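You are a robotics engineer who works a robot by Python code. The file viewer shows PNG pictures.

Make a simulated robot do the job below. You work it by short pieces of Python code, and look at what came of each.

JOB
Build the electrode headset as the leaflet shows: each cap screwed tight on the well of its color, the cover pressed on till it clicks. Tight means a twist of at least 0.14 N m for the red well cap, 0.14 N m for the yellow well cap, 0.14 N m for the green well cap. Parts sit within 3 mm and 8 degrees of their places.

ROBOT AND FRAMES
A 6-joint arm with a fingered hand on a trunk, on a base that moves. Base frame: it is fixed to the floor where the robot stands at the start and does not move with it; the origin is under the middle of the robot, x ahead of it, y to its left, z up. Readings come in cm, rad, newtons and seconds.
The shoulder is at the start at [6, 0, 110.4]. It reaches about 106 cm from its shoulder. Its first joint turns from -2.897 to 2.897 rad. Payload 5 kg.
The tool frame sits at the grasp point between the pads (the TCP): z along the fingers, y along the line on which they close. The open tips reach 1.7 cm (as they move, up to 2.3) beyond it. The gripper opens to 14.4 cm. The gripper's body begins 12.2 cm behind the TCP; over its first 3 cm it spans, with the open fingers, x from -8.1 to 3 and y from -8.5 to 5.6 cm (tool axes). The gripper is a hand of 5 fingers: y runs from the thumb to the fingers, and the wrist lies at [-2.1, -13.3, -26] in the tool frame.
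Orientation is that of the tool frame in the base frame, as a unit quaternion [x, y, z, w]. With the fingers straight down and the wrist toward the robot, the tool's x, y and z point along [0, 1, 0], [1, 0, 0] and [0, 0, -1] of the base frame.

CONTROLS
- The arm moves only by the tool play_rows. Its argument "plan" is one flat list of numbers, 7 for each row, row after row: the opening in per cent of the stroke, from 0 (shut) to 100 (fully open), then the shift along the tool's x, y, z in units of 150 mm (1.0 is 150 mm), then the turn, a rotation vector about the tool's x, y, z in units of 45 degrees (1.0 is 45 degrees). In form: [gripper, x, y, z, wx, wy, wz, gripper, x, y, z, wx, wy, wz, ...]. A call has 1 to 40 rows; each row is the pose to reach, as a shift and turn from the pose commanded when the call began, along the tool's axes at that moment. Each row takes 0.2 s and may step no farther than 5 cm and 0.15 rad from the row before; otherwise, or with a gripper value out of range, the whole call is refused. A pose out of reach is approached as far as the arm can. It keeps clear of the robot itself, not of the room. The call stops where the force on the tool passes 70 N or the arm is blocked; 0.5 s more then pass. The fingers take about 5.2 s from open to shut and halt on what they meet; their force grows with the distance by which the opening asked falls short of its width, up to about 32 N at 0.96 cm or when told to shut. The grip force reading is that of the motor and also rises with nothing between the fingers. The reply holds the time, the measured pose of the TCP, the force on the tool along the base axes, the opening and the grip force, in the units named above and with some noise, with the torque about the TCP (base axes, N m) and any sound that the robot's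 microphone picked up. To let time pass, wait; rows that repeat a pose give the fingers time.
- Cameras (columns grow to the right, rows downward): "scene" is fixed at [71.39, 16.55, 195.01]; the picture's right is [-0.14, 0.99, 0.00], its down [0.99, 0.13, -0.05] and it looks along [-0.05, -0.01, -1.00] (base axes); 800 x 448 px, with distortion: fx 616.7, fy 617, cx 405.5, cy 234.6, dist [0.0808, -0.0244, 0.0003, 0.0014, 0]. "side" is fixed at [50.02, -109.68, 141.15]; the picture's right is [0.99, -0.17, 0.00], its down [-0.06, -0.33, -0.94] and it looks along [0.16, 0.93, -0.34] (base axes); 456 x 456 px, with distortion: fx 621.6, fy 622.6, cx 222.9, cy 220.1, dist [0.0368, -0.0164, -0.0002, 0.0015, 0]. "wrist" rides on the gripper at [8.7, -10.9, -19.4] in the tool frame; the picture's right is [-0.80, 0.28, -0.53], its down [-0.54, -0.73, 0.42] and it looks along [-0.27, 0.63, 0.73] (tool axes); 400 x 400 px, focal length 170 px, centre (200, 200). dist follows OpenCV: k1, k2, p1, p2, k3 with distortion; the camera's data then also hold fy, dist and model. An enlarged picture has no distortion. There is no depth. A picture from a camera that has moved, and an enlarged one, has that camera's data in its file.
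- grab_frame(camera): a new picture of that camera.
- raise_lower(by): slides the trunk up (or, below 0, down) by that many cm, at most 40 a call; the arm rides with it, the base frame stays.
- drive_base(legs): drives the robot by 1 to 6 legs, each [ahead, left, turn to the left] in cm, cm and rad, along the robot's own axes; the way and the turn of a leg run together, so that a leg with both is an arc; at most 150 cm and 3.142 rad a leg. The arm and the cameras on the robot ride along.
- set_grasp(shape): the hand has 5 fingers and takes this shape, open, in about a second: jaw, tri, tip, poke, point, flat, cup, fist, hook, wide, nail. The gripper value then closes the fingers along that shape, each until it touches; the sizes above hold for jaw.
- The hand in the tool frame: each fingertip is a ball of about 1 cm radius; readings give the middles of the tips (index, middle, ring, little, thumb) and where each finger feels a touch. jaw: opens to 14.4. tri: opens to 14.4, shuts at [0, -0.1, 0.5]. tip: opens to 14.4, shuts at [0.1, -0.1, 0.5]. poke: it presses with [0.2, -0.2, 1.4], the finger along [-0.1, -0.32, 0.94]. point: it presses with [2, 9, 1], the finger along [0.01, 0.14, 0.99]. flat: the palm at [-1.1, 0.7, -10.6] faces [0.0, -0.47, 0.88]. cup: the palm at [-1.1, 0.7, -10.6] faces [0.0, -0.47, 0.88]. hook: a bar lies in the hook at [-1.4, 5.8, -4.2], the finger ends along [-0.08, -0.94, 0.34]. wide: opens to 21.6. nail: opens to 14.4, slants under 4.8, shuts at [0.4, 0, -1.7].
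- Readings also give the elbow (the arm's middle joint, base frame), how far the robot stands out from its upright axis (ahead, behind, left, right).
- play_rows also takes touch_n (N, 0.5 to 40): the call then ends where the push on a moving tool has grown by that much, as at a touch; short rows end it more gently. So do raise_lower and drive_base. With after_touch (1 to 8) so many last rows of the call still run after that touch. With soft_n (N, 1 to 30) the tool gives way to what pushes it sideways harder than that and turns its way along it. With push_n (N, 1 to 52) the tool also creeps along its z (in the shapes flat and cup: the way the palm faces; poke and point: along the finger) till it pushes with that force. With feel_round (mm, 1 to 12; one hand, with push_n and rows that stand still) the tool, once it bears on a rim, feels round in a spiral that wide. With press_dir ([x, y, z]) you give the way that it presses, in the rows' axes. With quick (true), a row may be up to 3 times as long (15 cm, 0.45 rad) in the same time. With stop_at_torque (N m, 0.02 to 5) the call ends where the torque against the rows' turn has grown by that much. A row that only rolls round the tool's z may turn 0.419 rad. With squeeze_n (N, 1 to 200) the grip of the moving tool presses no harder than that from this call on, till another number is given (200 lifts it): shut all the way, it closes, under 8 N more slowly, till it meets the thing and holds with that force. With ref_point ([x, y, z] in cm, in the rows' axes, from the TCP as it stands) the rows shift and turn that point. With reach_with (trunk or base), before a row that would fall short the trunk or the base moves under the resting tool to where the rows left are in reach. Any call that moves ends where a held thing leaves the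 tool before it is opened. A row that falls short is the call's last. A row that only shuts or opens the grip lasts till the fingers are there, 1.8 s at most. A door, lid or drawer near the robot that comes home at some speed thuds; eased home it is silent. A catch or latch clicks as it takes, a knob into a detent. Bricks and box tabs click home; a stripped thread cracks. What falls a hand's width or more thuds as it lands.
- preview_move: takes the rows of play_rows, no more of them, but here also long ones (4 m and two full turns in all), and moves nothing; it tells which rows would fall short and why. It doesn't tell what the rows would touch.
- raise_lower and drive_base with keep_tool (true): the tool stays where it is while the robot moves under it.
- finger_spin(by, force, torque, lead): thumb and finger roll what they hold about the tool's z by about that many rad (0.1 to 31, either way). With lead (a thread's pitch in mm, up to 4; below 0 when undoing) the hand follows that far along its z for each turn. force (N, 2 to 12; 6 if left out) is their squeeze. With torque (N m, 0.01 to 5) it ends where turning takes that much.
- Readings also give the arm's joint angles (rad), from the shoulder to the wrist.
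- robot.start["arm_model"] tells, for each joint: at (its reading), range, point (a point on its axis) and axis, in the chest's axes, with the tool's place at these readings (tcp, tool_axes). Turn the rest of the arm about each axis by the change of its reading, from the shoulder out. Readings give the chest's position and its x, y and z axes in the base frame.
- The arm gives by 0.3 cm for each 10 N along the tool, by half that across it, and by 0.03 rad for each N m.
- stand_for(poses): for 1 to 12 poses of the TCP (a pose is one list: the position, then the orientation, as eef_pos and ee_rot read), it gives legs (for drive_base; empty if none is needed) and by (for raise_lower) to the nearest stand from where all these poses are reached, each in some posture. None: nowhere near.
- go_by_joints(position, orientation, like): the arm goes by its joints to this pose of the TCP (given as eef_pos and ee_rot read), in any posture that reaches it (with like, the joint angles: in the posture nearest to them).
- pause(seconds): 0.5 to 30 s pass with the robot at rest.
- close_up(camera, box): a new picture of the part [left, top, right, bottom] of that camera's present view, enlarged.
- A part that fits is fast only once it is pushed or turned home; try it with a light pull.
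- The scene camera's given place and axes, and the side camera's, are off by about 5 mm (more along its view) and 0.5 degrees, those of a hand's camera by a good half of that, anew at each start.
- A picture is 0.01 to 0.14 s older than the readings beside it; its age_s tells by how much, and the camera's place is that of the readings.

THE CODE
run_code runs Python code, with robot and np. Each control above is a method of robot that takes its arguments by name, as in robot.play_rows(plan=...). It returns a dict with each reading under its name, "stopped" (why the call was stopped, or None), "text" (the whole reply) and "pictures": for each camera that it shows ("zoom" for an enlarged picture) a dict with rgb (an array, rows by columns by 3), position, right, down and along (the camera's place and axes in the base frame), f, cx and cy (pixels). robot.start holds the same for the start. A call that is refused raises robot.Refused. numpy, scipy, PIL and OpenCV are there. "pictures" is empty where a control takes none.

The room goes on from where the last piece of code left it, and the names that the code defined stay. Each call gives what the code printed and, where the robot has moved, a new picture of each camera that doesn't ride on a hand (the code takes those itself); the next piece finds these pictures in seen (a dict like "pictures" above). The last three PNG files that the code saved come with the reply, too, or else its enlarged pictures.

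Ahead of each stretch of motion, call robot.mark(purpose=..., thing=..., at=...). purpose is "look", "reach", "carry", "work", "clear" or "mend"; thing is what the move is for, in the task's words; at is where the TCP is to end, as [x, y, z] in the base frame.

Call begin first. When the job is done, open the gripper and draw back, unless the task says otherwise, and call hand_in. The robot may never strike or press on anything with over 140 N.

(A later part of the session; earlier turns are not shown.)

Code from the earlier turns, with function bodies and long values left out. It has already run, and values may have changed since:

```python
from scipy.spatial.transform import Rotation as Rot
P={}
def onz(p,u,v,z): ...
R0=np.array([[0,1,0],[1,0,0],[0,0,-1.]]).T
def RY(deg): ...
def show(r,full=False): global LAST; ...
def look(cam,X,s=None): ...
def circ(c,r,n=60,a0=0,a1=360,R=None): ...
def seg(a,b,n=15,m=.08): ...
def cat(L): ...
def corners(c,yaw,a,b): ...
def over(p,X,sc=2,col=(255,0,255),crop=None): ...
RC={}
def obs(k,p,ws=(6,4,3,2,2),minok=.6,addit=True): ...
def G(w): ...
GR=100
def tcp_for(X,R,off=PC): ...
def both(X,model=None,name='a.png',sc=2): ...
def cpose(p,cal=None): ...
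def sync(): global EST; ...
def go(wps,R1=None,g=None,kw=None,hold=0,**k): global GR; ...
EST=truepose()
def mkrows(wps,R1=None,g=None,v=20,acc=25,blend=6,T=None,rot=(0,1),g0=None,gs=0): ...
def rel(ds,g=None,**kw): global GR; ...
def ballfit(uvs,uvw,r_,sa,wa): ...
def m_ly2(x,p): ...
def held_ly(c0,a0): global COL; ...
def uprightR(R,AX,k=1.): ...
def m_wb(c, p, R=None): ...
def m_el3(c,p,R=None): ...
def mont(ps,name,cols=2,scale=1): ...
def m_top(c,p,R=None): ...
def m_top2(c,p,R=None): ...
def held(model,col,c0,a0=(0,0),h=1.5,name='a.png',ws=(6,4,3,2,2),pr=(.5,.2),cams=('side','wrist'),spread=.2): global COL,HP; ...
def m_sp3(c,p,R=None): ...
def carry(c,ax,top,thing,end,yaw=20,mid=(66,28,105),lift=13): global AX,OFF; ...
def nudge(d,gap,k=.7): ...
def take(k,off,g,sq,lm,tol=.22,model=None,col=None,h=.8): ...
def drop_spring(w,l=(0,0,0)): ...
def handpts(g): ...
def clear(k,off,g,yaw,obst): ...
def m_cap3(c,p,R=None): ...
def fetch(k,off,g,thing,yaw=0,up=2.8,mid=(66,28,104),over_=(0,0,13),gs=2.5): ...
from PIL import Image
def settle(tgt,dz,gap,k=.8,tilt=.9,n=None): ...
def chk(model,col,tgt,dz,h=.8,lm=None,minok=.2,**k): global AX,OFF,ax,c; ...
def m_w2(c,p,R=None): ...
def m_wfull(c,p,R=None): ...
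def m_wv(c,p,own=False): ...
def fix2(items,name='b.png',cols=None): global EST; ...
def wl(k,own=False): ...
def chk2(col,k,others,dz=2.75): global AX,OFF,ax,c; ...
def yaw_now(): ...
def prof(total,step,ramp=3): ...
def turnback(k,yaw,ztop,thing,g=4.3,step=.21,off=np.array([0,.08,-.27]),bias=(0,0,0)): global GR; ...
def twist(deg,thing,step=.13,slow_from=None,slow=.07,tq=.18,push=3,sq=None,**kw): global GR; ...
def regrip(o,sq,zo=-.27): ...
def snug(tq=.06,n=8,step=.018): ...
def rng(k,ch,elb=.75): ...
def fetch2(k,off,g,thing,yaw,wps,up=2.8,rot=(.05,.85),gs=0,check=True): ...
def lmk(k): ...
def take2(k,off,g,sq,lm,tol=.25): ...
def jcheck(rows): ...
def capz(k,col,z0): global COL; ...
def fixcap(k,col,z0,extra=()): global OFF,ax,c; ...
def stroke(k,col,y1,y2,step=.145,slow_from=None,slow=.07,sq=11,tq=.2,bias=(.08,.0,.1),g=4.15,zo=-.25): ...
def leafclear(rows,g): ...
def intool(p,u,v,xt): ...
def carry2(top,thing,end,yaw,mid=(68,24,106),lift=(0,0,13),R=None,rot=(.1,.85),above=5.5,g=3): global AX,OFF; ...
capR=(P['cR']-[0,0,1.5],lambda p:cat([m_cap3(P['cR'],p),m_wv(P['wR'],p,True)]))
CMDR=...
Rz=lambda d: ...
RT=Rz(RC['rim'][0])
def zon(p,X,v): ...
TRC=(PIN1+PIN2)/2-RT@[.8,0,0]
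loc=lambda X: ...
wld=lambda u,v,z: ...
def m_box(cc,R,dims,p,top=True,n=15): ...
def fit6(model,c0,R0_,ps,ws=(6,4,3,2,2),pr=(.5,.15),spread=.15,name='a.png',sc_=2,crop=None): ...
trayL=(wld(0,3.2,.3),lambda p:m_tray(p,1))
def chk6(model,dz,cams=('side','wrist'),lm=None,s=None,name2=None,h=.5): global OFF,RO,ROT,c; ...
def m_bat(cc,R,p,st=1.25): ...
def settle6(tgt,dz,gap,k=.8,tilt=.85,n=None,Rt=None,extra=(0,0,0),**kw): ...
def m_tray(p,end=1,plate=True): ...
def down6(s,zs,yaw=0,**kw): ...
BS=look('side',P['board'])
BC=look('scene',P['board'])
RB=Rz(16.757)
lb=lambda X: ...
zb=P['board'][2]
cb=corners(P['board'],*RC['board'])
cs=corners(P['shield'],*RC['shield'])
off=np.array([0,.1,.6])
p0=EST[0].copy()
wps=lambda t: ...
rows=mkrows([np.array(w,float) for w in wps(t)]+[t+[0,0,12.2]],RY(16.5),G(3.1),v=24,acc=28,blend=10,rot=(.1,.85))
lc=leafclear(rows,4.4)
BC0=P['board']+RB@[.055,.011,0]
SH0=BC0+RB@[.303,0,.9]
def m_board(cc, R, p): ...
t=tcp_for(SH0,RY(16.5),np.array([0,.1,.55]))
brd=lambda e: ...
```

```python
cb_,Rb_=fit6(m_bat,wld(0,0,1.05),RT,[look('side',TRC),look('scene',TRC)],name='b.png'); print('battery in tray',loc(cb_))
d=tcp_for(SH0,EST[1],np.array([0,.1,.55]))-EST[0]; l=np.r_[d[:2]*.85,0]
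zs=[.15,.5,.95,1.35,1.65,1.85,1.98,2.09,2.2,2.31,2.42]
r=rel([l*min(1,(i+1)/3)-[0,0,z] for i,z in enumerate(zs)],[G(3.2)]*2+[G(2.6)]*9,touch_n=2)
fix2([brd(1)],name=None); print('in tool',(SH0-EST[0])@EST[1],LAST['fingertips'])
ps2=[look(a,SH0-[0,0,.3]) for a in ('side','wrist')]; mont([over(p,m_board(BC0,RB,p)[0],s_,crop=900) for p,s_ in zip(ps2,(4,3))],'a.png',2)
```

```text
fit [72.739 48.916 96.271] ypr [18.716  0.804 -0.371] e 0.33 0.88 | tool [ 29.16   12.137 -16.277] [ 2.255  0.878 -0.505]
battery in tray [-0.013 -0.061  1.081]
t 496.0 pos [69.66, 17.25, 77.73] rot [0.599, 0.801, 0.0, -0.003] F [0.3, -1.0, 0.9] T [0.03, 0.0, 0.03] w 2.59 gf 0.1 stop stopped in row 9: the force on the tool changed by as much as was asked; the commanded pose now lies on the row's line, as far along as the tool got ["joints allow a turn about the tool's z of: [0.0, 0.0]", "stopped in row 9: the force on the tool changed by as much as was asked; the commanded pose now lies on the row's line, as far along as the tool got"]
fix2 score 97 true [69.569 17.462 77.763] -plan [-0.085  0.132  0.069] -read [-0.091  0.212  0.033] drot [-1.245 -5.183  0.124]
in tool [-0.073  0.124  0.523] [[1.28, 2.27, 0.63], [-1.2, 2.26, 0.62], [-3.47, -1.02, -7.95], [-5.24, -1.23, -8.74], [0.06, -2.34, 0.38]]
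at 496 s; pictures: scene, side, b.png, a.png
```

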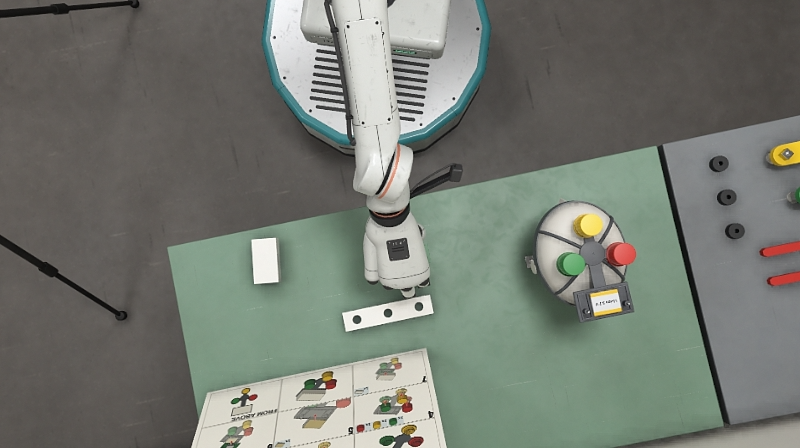

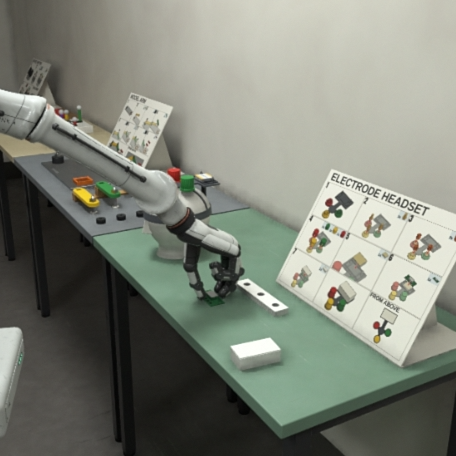

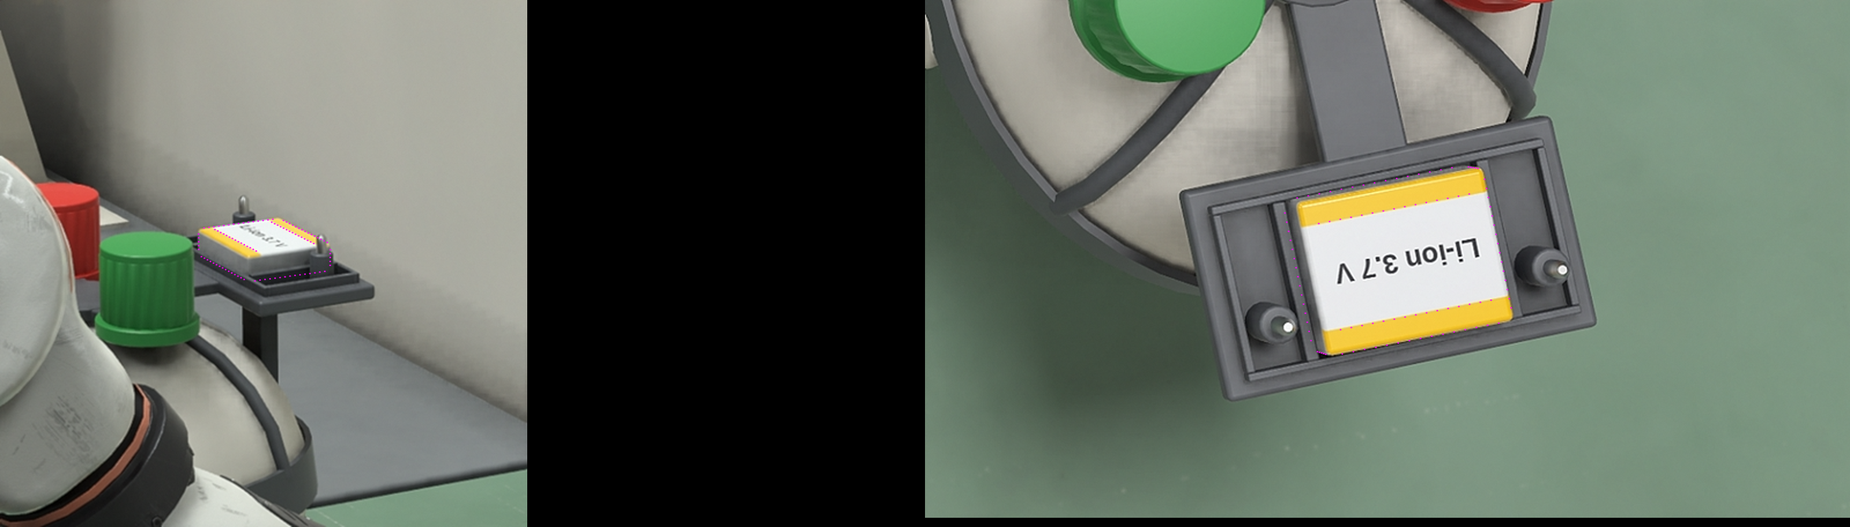

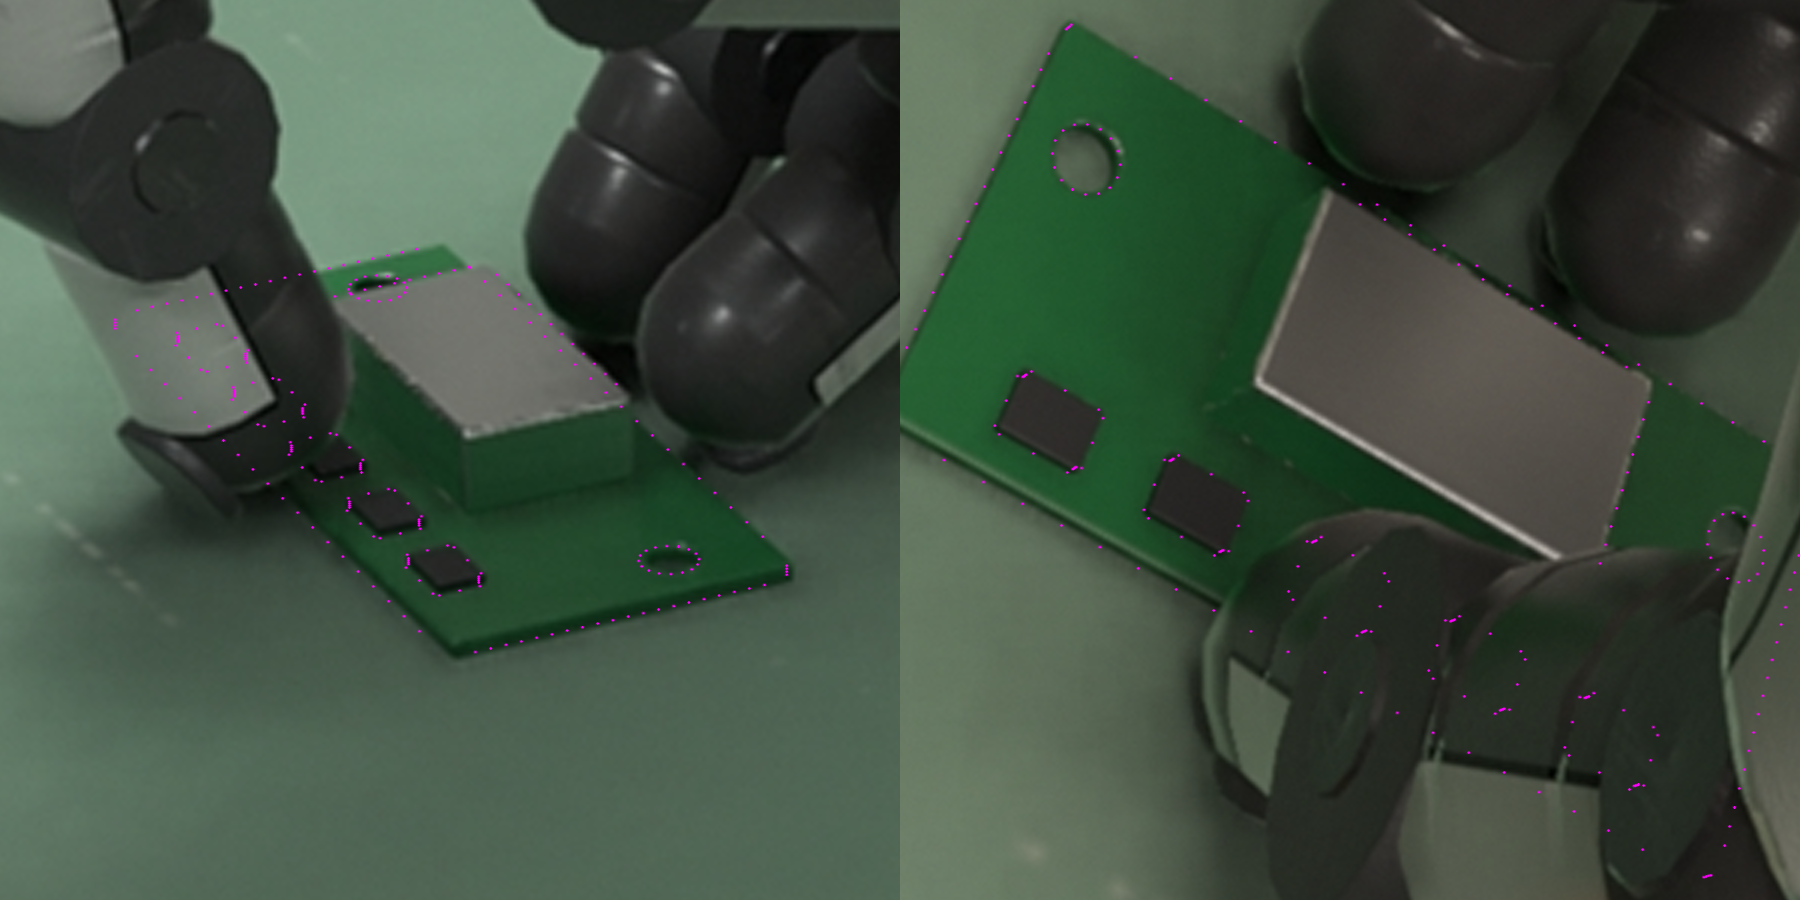

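```python
r=rel([[0,0,.07],[0,0,.07]],[G(2.6),0],squeeze_n=4.5); print(r['fingertips'])
fix2([lmk('h2'),lmk('h3')],name=None)
c,RO=fit6(m_board,BC0,RB,[look('side',BC0),look('wrist',BC0,s=75)],sc_=3,crop=900)
```

```text
t 497.5 pos [69.68, 17.22, 77.7] rot [0.599, 0.801, 0.001, -0.002] F [-0.3, -0.3, 0.9] T [-0.01, 0.0, 0.01] w 1.45 gf 4.5 stop None ['touch: [[1.18, 0.7, 0.73], [-0.61, 1.32, 1.65], -, -, [-0.64, -1.79, 1.24]]', "joints allow a turn about the tool's z of: [0.0, 0.0]"]
[[1.26, 1.58, 0.5], [-1.26, 1.77, 0.61], [-3.51, -1.04, -8.45], [-5.06, -1.1, -9.41], [0.02, -1.96, 0.4]]
fix2 score 13 true [69.706 17.331 77.725] -plan [ 0.137 -0.131 -0.108] -read [0.026 0.111 0.025] drot [-3.558 -0.499  0.322]
fit [69.213 17.191 76.392] ypr [17.217  0.913  0.902] e 0.45 0.52 | tool [ 0.004 -0.51   1.334] [0.777 0.838 0.852]
at 497 s; pictures: scene, side, a.png
```

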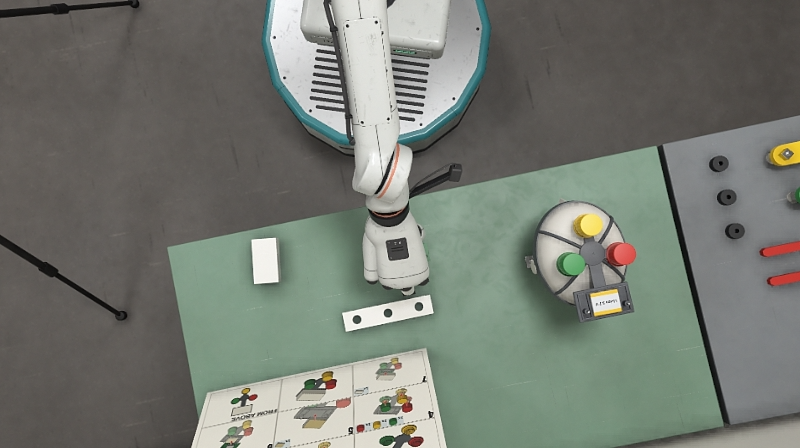

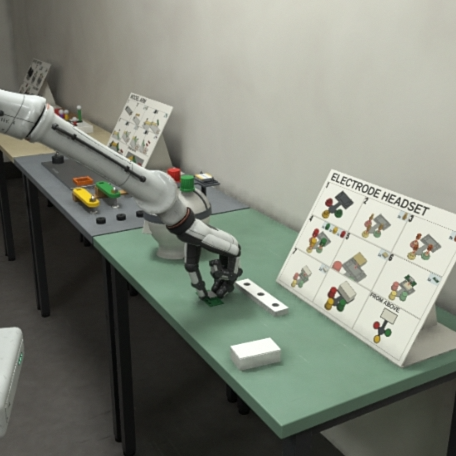

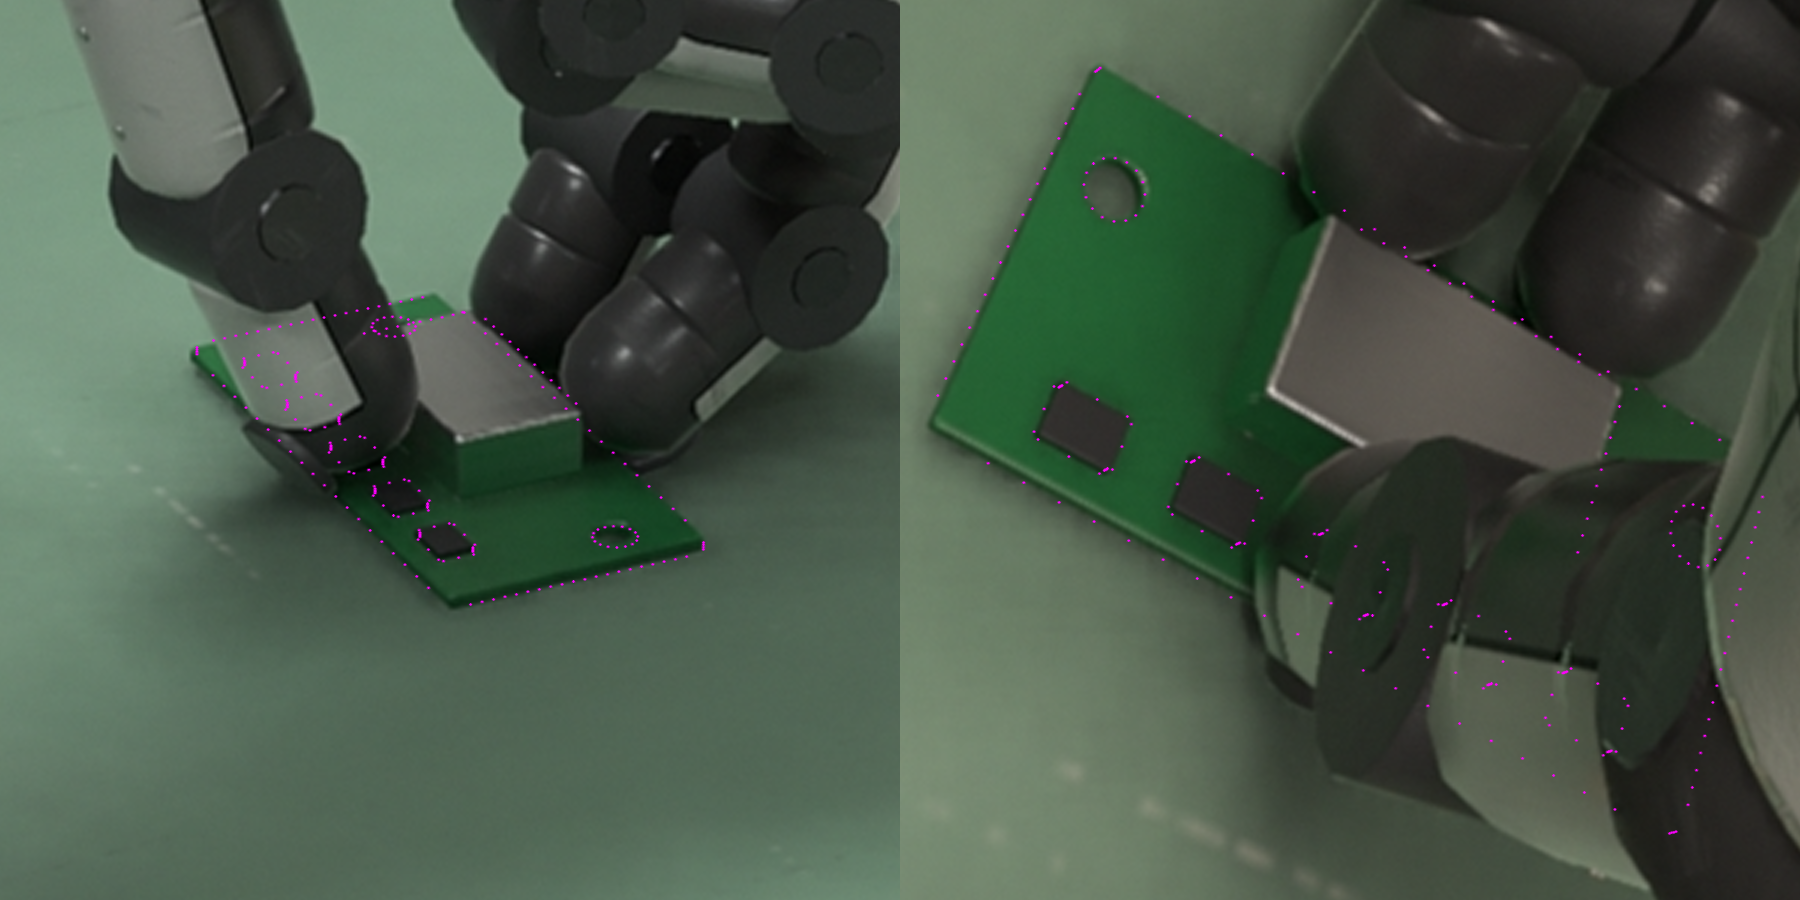

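```python
OFF=(c-EST[0])@EST[1]; ROT=EST[1].T@RO
robot.mark(purpose='carry',thing='board',at=tcp_for(wld(0,0,1.26),RY(19.4),OFF).tolist())
r=rel([[0,0,.2],[0,0,.7],[0,0,1.3],[0,0,1.7]]); print(r['fingertips'])
fix2([lmk('h2'),lmk('h3'),lmk('h1')],name=None); X=EST[0]+EST[1]@OFF
c,RO=fit6(m_board,X,EST[1]@ROT,[look('side',X),look('wrist',X,s=75)],sc_=3,crop=900)
```

```text
t 499.0 pos [69.58, 17.37, 79.65] rot [0.599, 0.801, 0.001, -0.002] F [0.1, 0.1, -0.3] T [-0.01, -0.02, -0.02] w 1.45 gf 5.0 stop None ['touch: [[1.15, 0.64, 0.7], [-0.6, 1.28, 1.55], -, -, [-0.48, -1.76, 1.31]]', "joints allow a turn about the tool's z of: [0.0, 0.0]"]
[[1.26, 1.58, 0.5], [-1.26, 1.77, 0.61], [-3.63, -0.82, -8.98], [-5.14, -0.88, -9.74], [0.02, -1.96, 0.4]]
fix2 score 21 true [69.584 17.433 79.51 ] -plan [-0.122  0.102  0.084] -read [ 0.004  0.063 -0.14 ] drot [-1.931 -1.154 -0.839]
fit [69.152 17.294 78.106] ypr [17.746  0.535  1.348] e 0.33 0.52 | tool [-0.014 -0.454  1.403] [1.372 0.525 1.22 ]
at 499 s; pictures: scene, side, a.png
```

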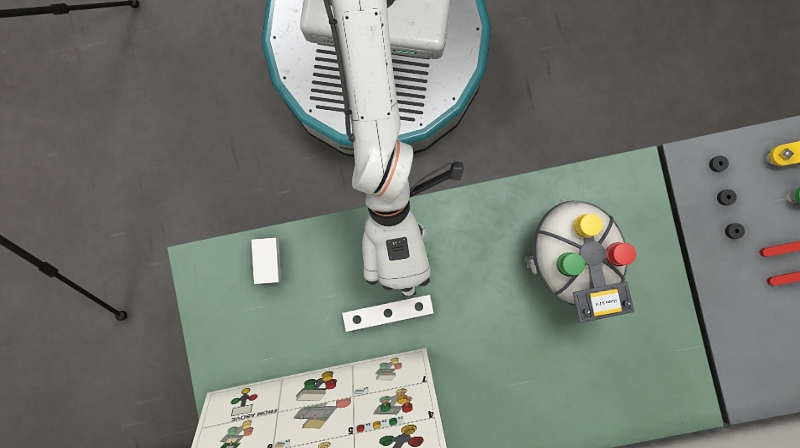

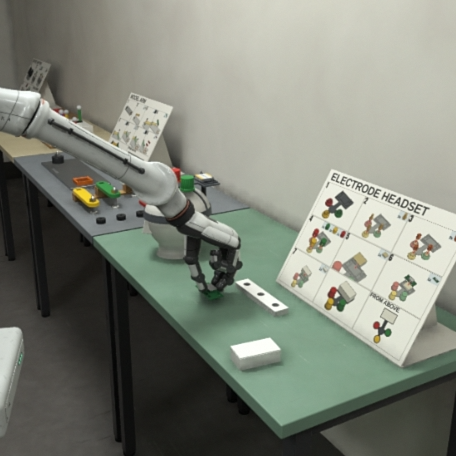

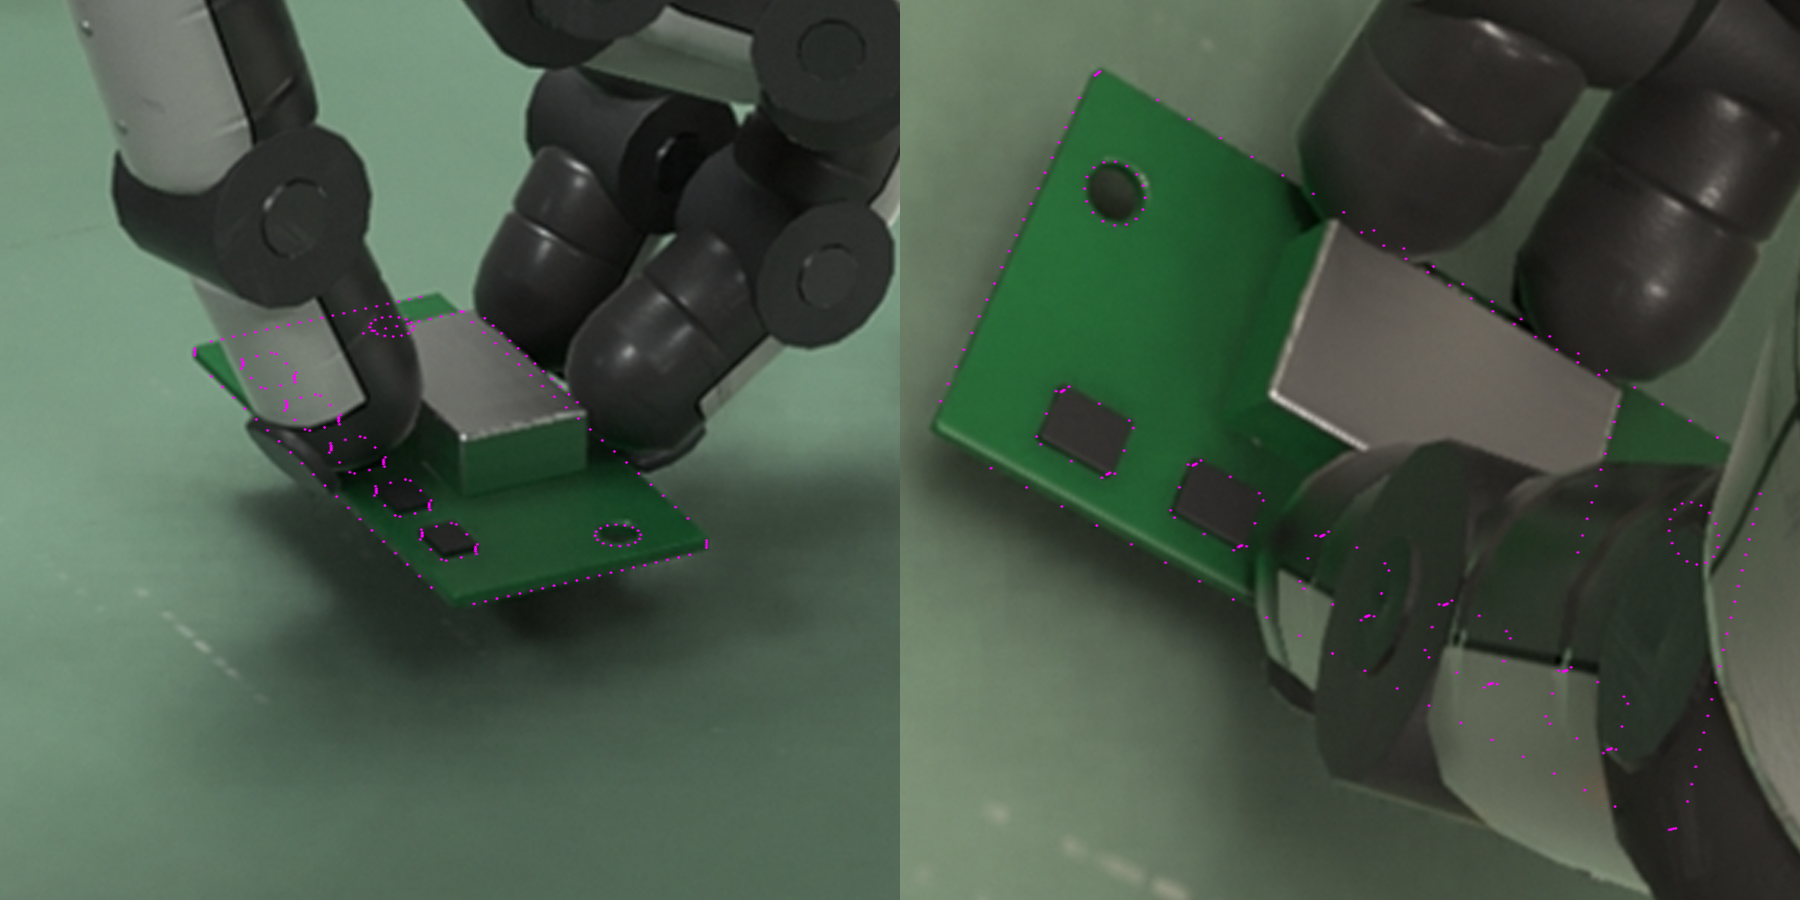

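```python
ROT=EST[1].T@RO; ax=RO[:,2]
carry2(wld(0,0,2.66),'board',1.4,None,mid=(70.5,28,104.5),lift=(0,1,12),R=RT@ROT.T,above=6)
def chk6(model,dz,cams=('side','wrist'),lm=None,s=None,name2=None,h=.5,z0=0):
    global c,RO,OFF,ROT,PS6
    fix2(lm or [trayL,capR],name=name2); X=EST[0]+EST[1]@OFF
    PS6=[look(a,X-[0,0,h],s=s if a=='wrist' else None) for a in cams]
    c,RO=fit6(model,X,EST[1]@ROT,PS6,sc_=3,crop=900); OFF=(c-EST[0])@EST[1]; ROT=EST[1].T@RO
    b=c-RO[:,2]*dz; print('bottom in tray',loc(b),'ypr',Rot.from_matrix(RT.T@RO).as_euler('ZYX',degrees=True)); return TRC+[0,0,z0]-b
d=chk6(m_board,.16,s=75,h=0,z0=1.09,name2='b.png')
holes=lambda:[loc(c+RO@[.8,s_*3.2,-.16])-[.8,s_*3.2,1.8] for s_ in (-1,1)]
print(holes())
```

```text
{'n': 16, 'q6min': np.float64(0.39), 'elbmin': np.float64(0.8), 'step': array([0.07, 0.12, 0.  , 0.16, 0.07, 0.12, 0.04]), 'err': np.float64(0.0)}
leaf 9.561407174410055
t 502.6 pos [73.4, 49.1, 99.11] rot [0.587, 0.809, -0.004, 0.013] F [0.6, 0.2, 0.9] T [-0.03, 0.02, -0.04] w 1.45 gf 4.0 stop None ['touch: [[1.18, 0.68, 0.71], [-0.57, 1.22, 1.64], -, -, [-0.56, -1.75, 1.33]]', "joints allow a turn about the tool's z of: [0.524, -1.047]"]
fix2 score 130 true [73.139 49.161 99.108] -plan [ 0.003  0.005 -0.149] -read [-0.261  0.061 -0.002] drot [-1.745  0.144 -0.384]
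fit [72.785 48.975 97.634] ypr [19.432  0.276 -0.489] e 0.39 0.55 | tool [-0.027 -0.406  1.472] [1.395 0.703 1.09 ]
bottom in tray [ 0.049 -0.022  2.284] ypr [ 0.025  0.276 -0.489]
[array([ 0.051, -0.022,  0.507]), array([ 0.048, -0.022,  0.453])]
at 503 s; pictures: scene, side, b.png, a.png
```

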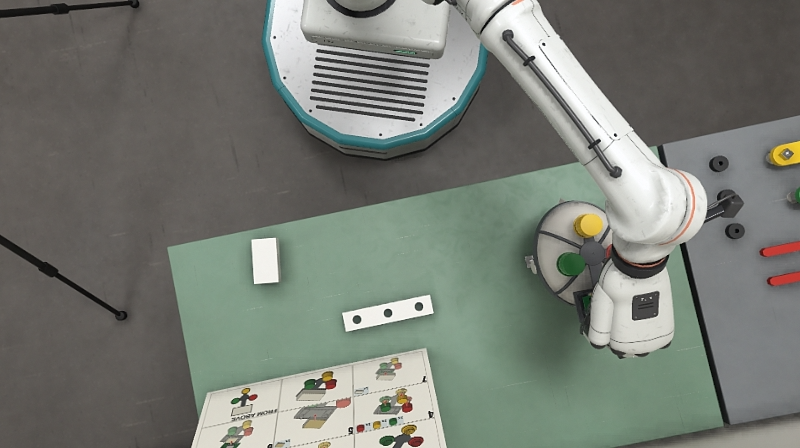

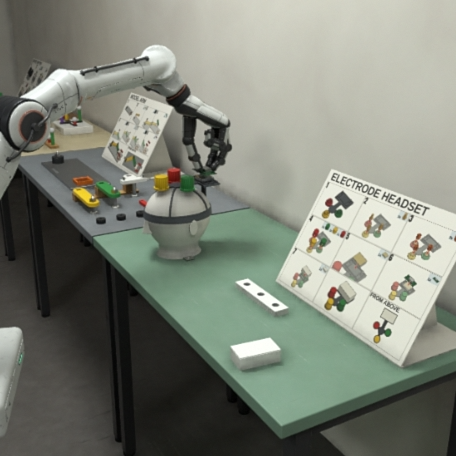

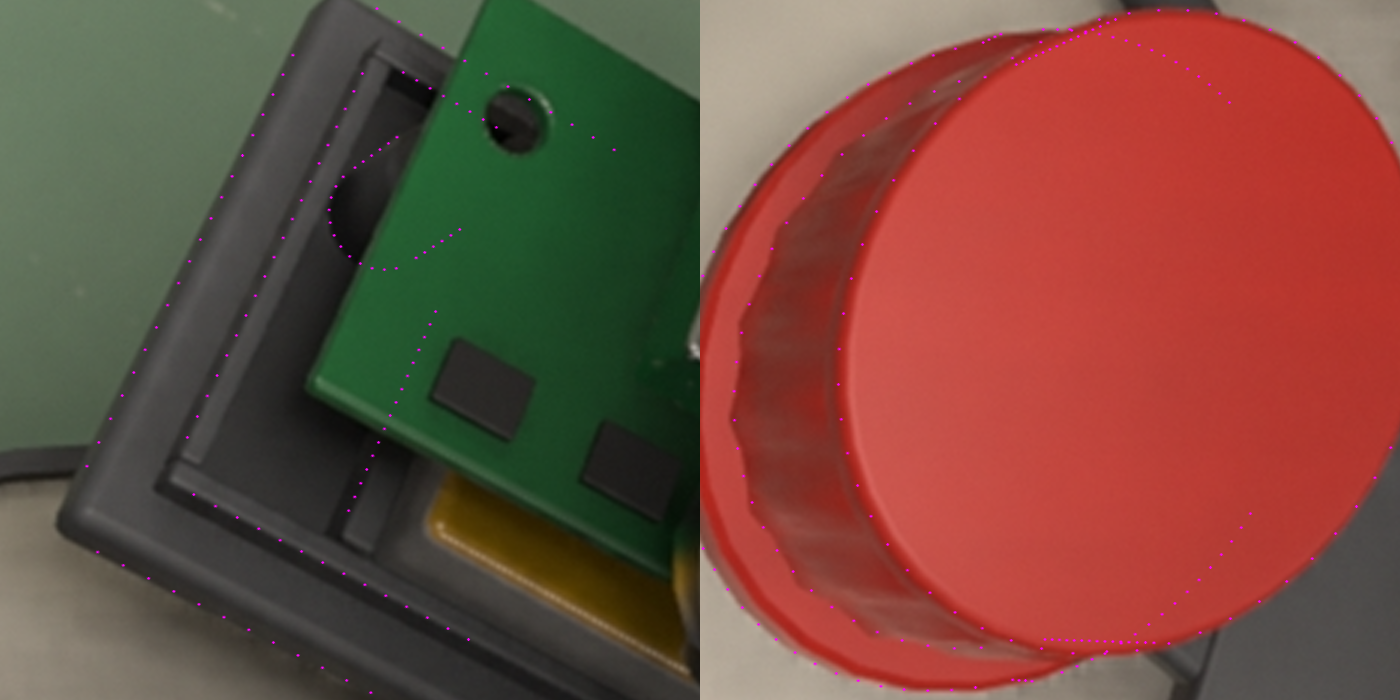

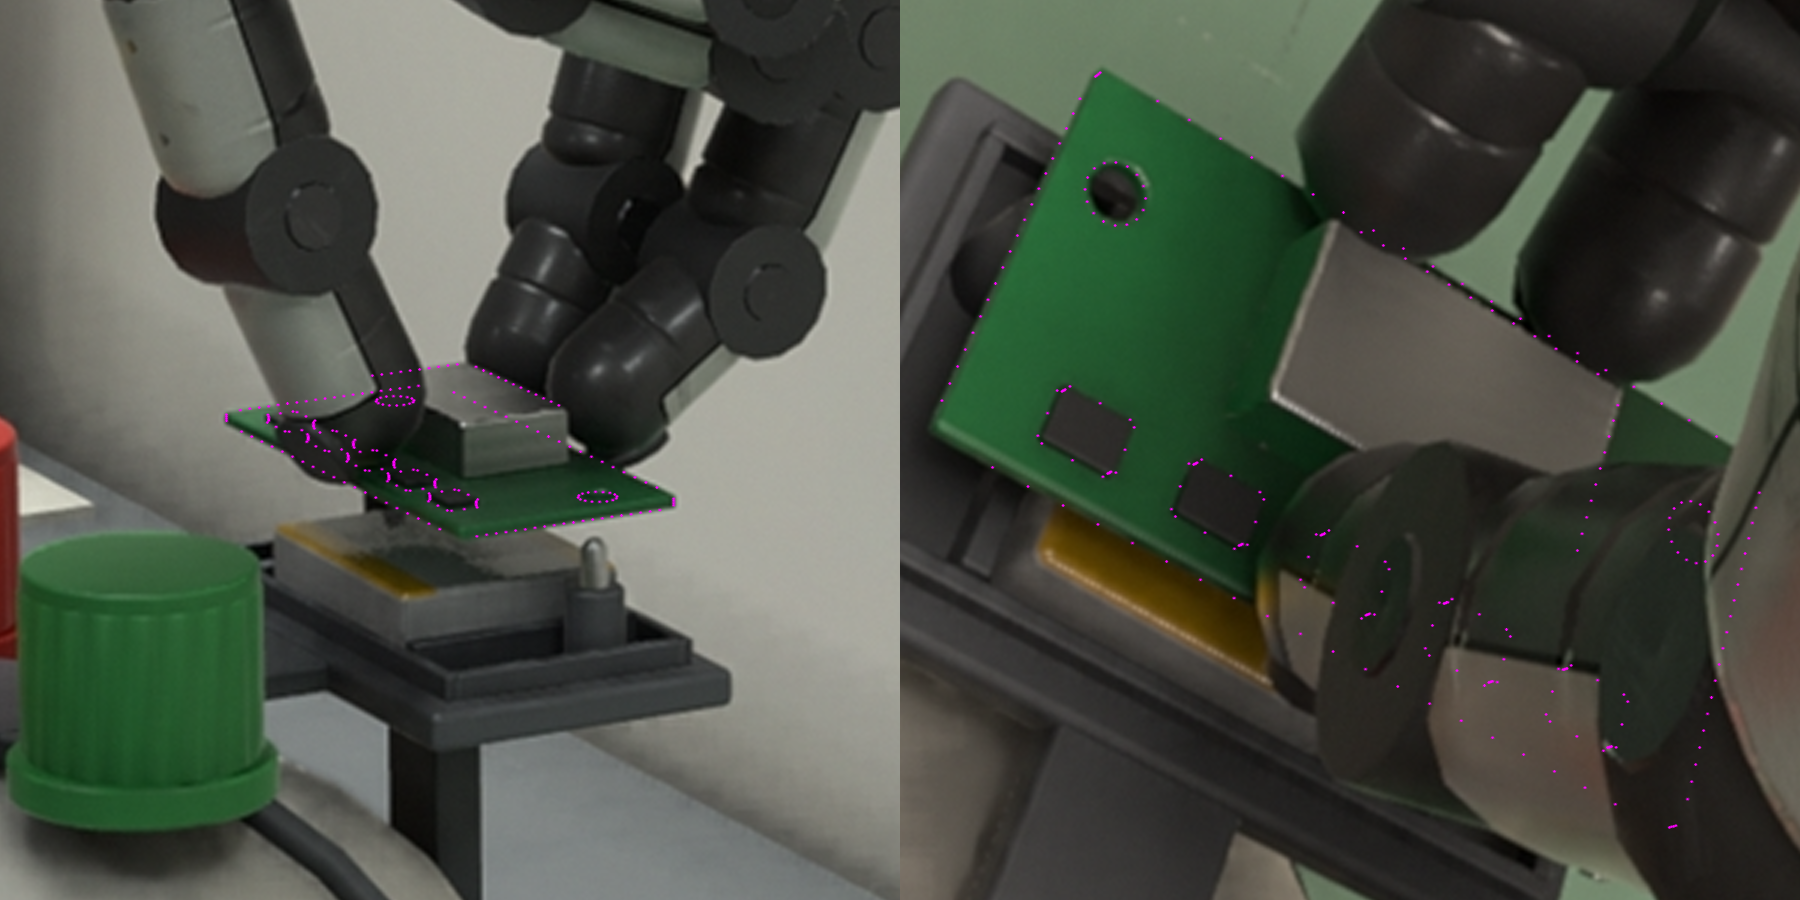

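```python
r=down6(d*.5,[.1,.3,.4])
d=chk6(m_board,.16,s=75,h=0,z0=1.09); H_=holes(); print(H_)
if max(np.linalg.norm(h[:2]) for h in H_)<.14:
    r=down6(d*.8,[.06,.18,.33,.48,.62,.74,.85,.95],touch_n=2)
    d=chk6(m_board,.16,s=75,h=0,z0=1.09); print(holes())
```

```text
t 504.2 pos [73.12, 49.02, 98.91] rot [0.587, 0.809, -0.004, 0.013] F [-0.3, 0.0, 0.5] T [-0.05, -0.03, 0.03] w 1.45 gf 4.8 stop None ['touch: [[1.18, 0.66, 0.74], [-0.7, 1.24, 1.61], -, -, [-0.43, -1.82, 1.25]]', "joints allow a turn about the tool's z of: [0.524, -1.047]"]
fix2 score 124 true [72.995 49.146 98.785] -plan [-0.117 -0.018  0.077] -read [-0.125  0.126 -0.125] drot [-4.047 -4.757 -2.471]
fit [72.674 48.966 97.256] ypr [19.666  0.147 -0.285] e 0.3 0.53 | tool [-0.025 -0.379  1.526] [1.752 0.784 1.515]
bottom in tray [-0.058  0.006  1.906] ypr [ 0.259  0.147 -0.285]
[array([-0.043,  0.01 ,  0.12 ]), array([-0.072,  0.01 ,  0.088])]
t 506.7 pos [73.3, 49.1, 97.88] rot [0.587, 0.809, -0.004, 0.013] F [0.2, -0.3, 2.1] T [-0.06, 0.01, 0.03] w 1.45 gf 4.6 stop stopped in row 8: the force on the tool changed by as much as was asked; the commanded pose now lies on the row's line, as far along as the tool got ['touch: [[1.14, 0.75, 0.57], [-0.64, 1.23, 1.56], -, -, [-0.57, -1.66, 1.13]]', "joints allow a turn about the tool's z of: [0.698, -1.047]", "stopped in row 8: the force on the tool changed by as much as was asked; the commanded pose now lies on the row's line, as far along as the tool got"]
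fix2 score 121 true [73.082 49.163 97.966] -plan [-0.131 -0.03   0.051] -read [-0.218  0.063  0.086] drot [-4.586 -2.197 -1.869]
fit [72.737 48.991 96.479] ypr [19.807 -0.312  0.106] e 0.38 0.52 | tool [-0.011 -0.396  1.484] [1.839 0.174 1.887]
bottom in tray [0.01  0.011 1.129] ypr [ 0.4   -0.312  0.106]
[array([ 0.033,  0.017, -0.673]), array([-0.012,  0.016, -0.661])]
at 507 s; pictures: scene, side, a.png
```

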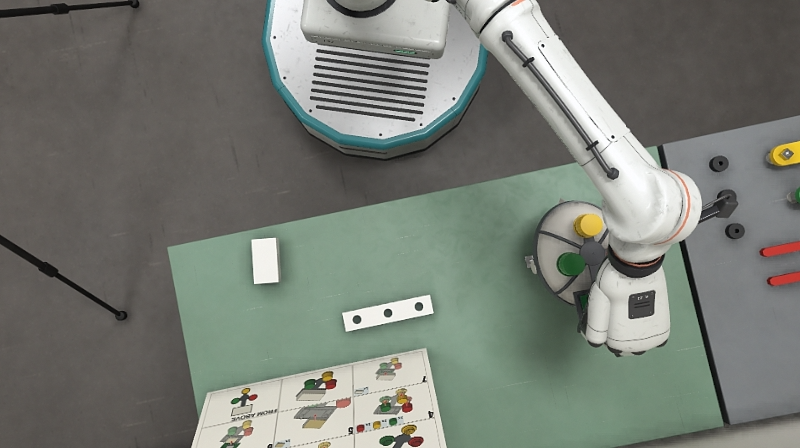

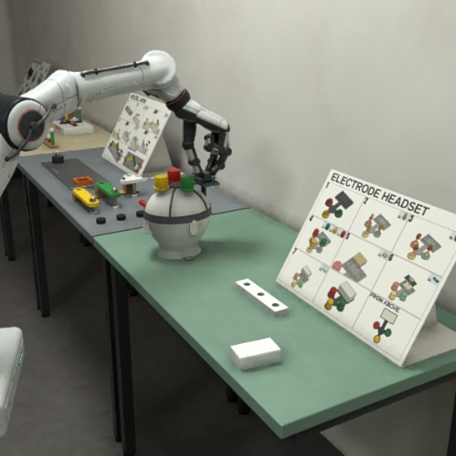

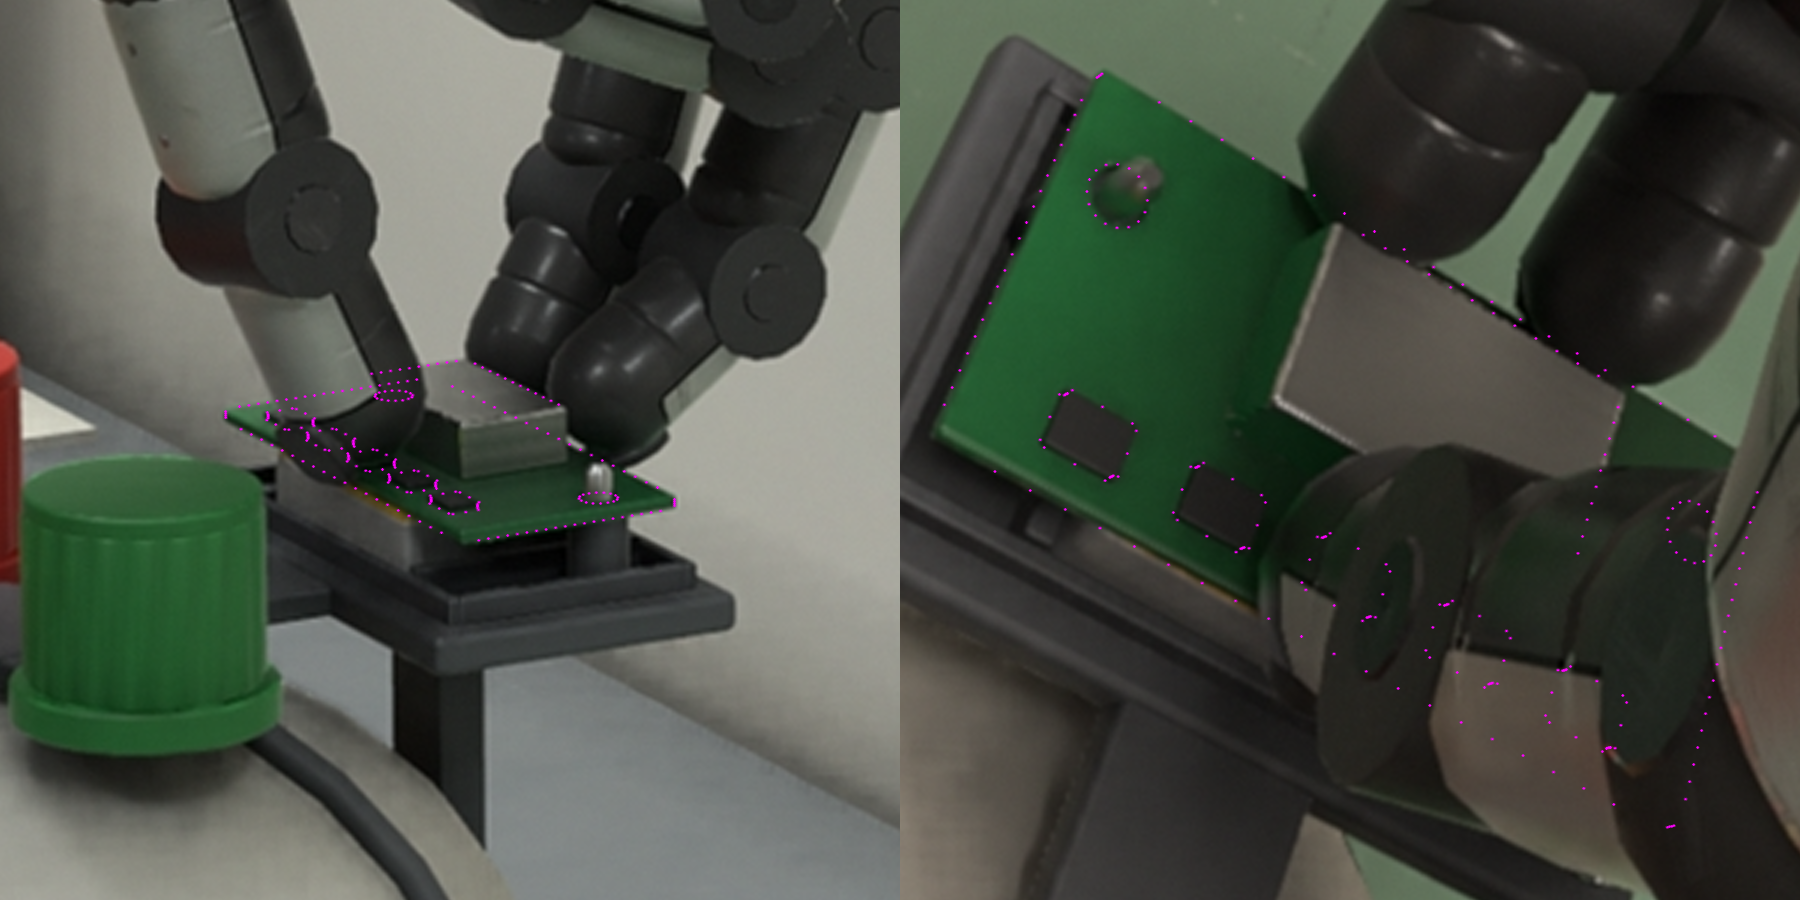

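```python
off=np.array([0,.08,-.45]); YC=12.07-90; t=tcp_for(P['cover'],RY(YC),off); p0=EST[0].copy()
wps=lambda t:[p0+[0,0,7.5],(70,22,104),t+[0,1,14]]
rows=mkrows([np.array(w,float) for w in wps(t)]+[t+[0,0,2.9]],RY(YC),G(6.2),v=24,acc=28,blend=10,rot=(.1,.85)); o=jcheck(rows); lc=leafclear(rows,6.2); print(lc)
assert lc>1.5 and o['q6min']>.3
robot.mark(purpose='clear',thing='board',at=(p0+[0,0,6]).tolist())
rel([[0,0,0]],G(3.0))
fetch2('cover',off,6.2,'cover',YC,wps,up=2.9,rot=(.1,.85),gs=0)
CD=(4.576,8.383,2.62); RCV=Rz(YC)
m_cov=lambda cc,R,p:m_box(cc,R,CD,p,top=False,n=25)
def fix3(items,s=110,name=None):
    global look
    l0=look; look=lambda cam,X,s_=None:l0(cam,X,s)
    try: fix2(items,name=name)
    finally: look=l0
fix3([(P['cover']-[0,0,1],lambda p:m_cov(P['cover'],RCV,p))],name=None); print('in tool',(P['cover']-EST[0])@EST[1],Rot.from_matrix(EST[1]@R0.T).as_euler('ZYX',degrees=True))
ps2=[look('side',P['cover']),look('wrist',P['cover']-[0,0,1],s=110)]; mont([over(p,m_cov(P['cover'],RCV,p)[0],2) for p in ps2],'a.png',2)
cb_,Rb_=fit6(m_board,wld(0,0,1.26),RT,[look('side',TRC),look('scene',TRC)],name='b.png',sc_=3,crop=900); print('board in tray',loc(cb_))
```

```text
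{'n': 21, 'q6min': np.float64(1.23), 'elbmin': np.float64(0.81), 'step': array([0.07, 0.1 , 0.  , 0.13, 0.07, 0.09, 0.13]), 'err': np.float64(0.0)}
7.825400650874385
t 508.0 pos [73.31, 49.1, 97.83] rot [0.587, 0.809, -0.004, 0.013] F [0.8, 0.3, 0.0] T [-0.01, 0.02, -0.02] w 3.1 gf 0.0 stop None ['mean force: [-0.08, 0.17, 0.24]', "joints allow a turn about the tool's z of: [0.698, -1.047]"]
('cover', 'side', [0.0, -0.0], 0.11, 1.0, True) ('cover', 'scene', [-0.0, -0.02], 0.23, 1.0, True)
t 513.0 pos [74.07, -9.47, 81.37] rot [0.995, 0.104, -0.001, -0.002] F [0.3, -0.5, -0.1] T [0.02, -0.01, 0.02] w 6.19 gf 0.1 stop None ["joints allow a turn about the tool's z of: [1.571, -1.047]"]
fix2 score 70 true [74.094 -9.325 81.275] -plan [0.231 0.071 0.015] -read [ 0.024  0.145 -0.095] drot [ 0.541  0.042 -1.355]
in tool [-0.236  0.113  2.465] [-78.144   0.271  -0.086]
fit [72.765 48.991 96.528] ypr [19.382 -0.222 -0.557] e 0.48 0.6 | tool [ 10.658 -57.416 -14.998] [97.527 -0.272 -0.836]
board in tray [0.036 0.001 1.338]
at 513 s; pictures: scene, side, a.png, b.png
```

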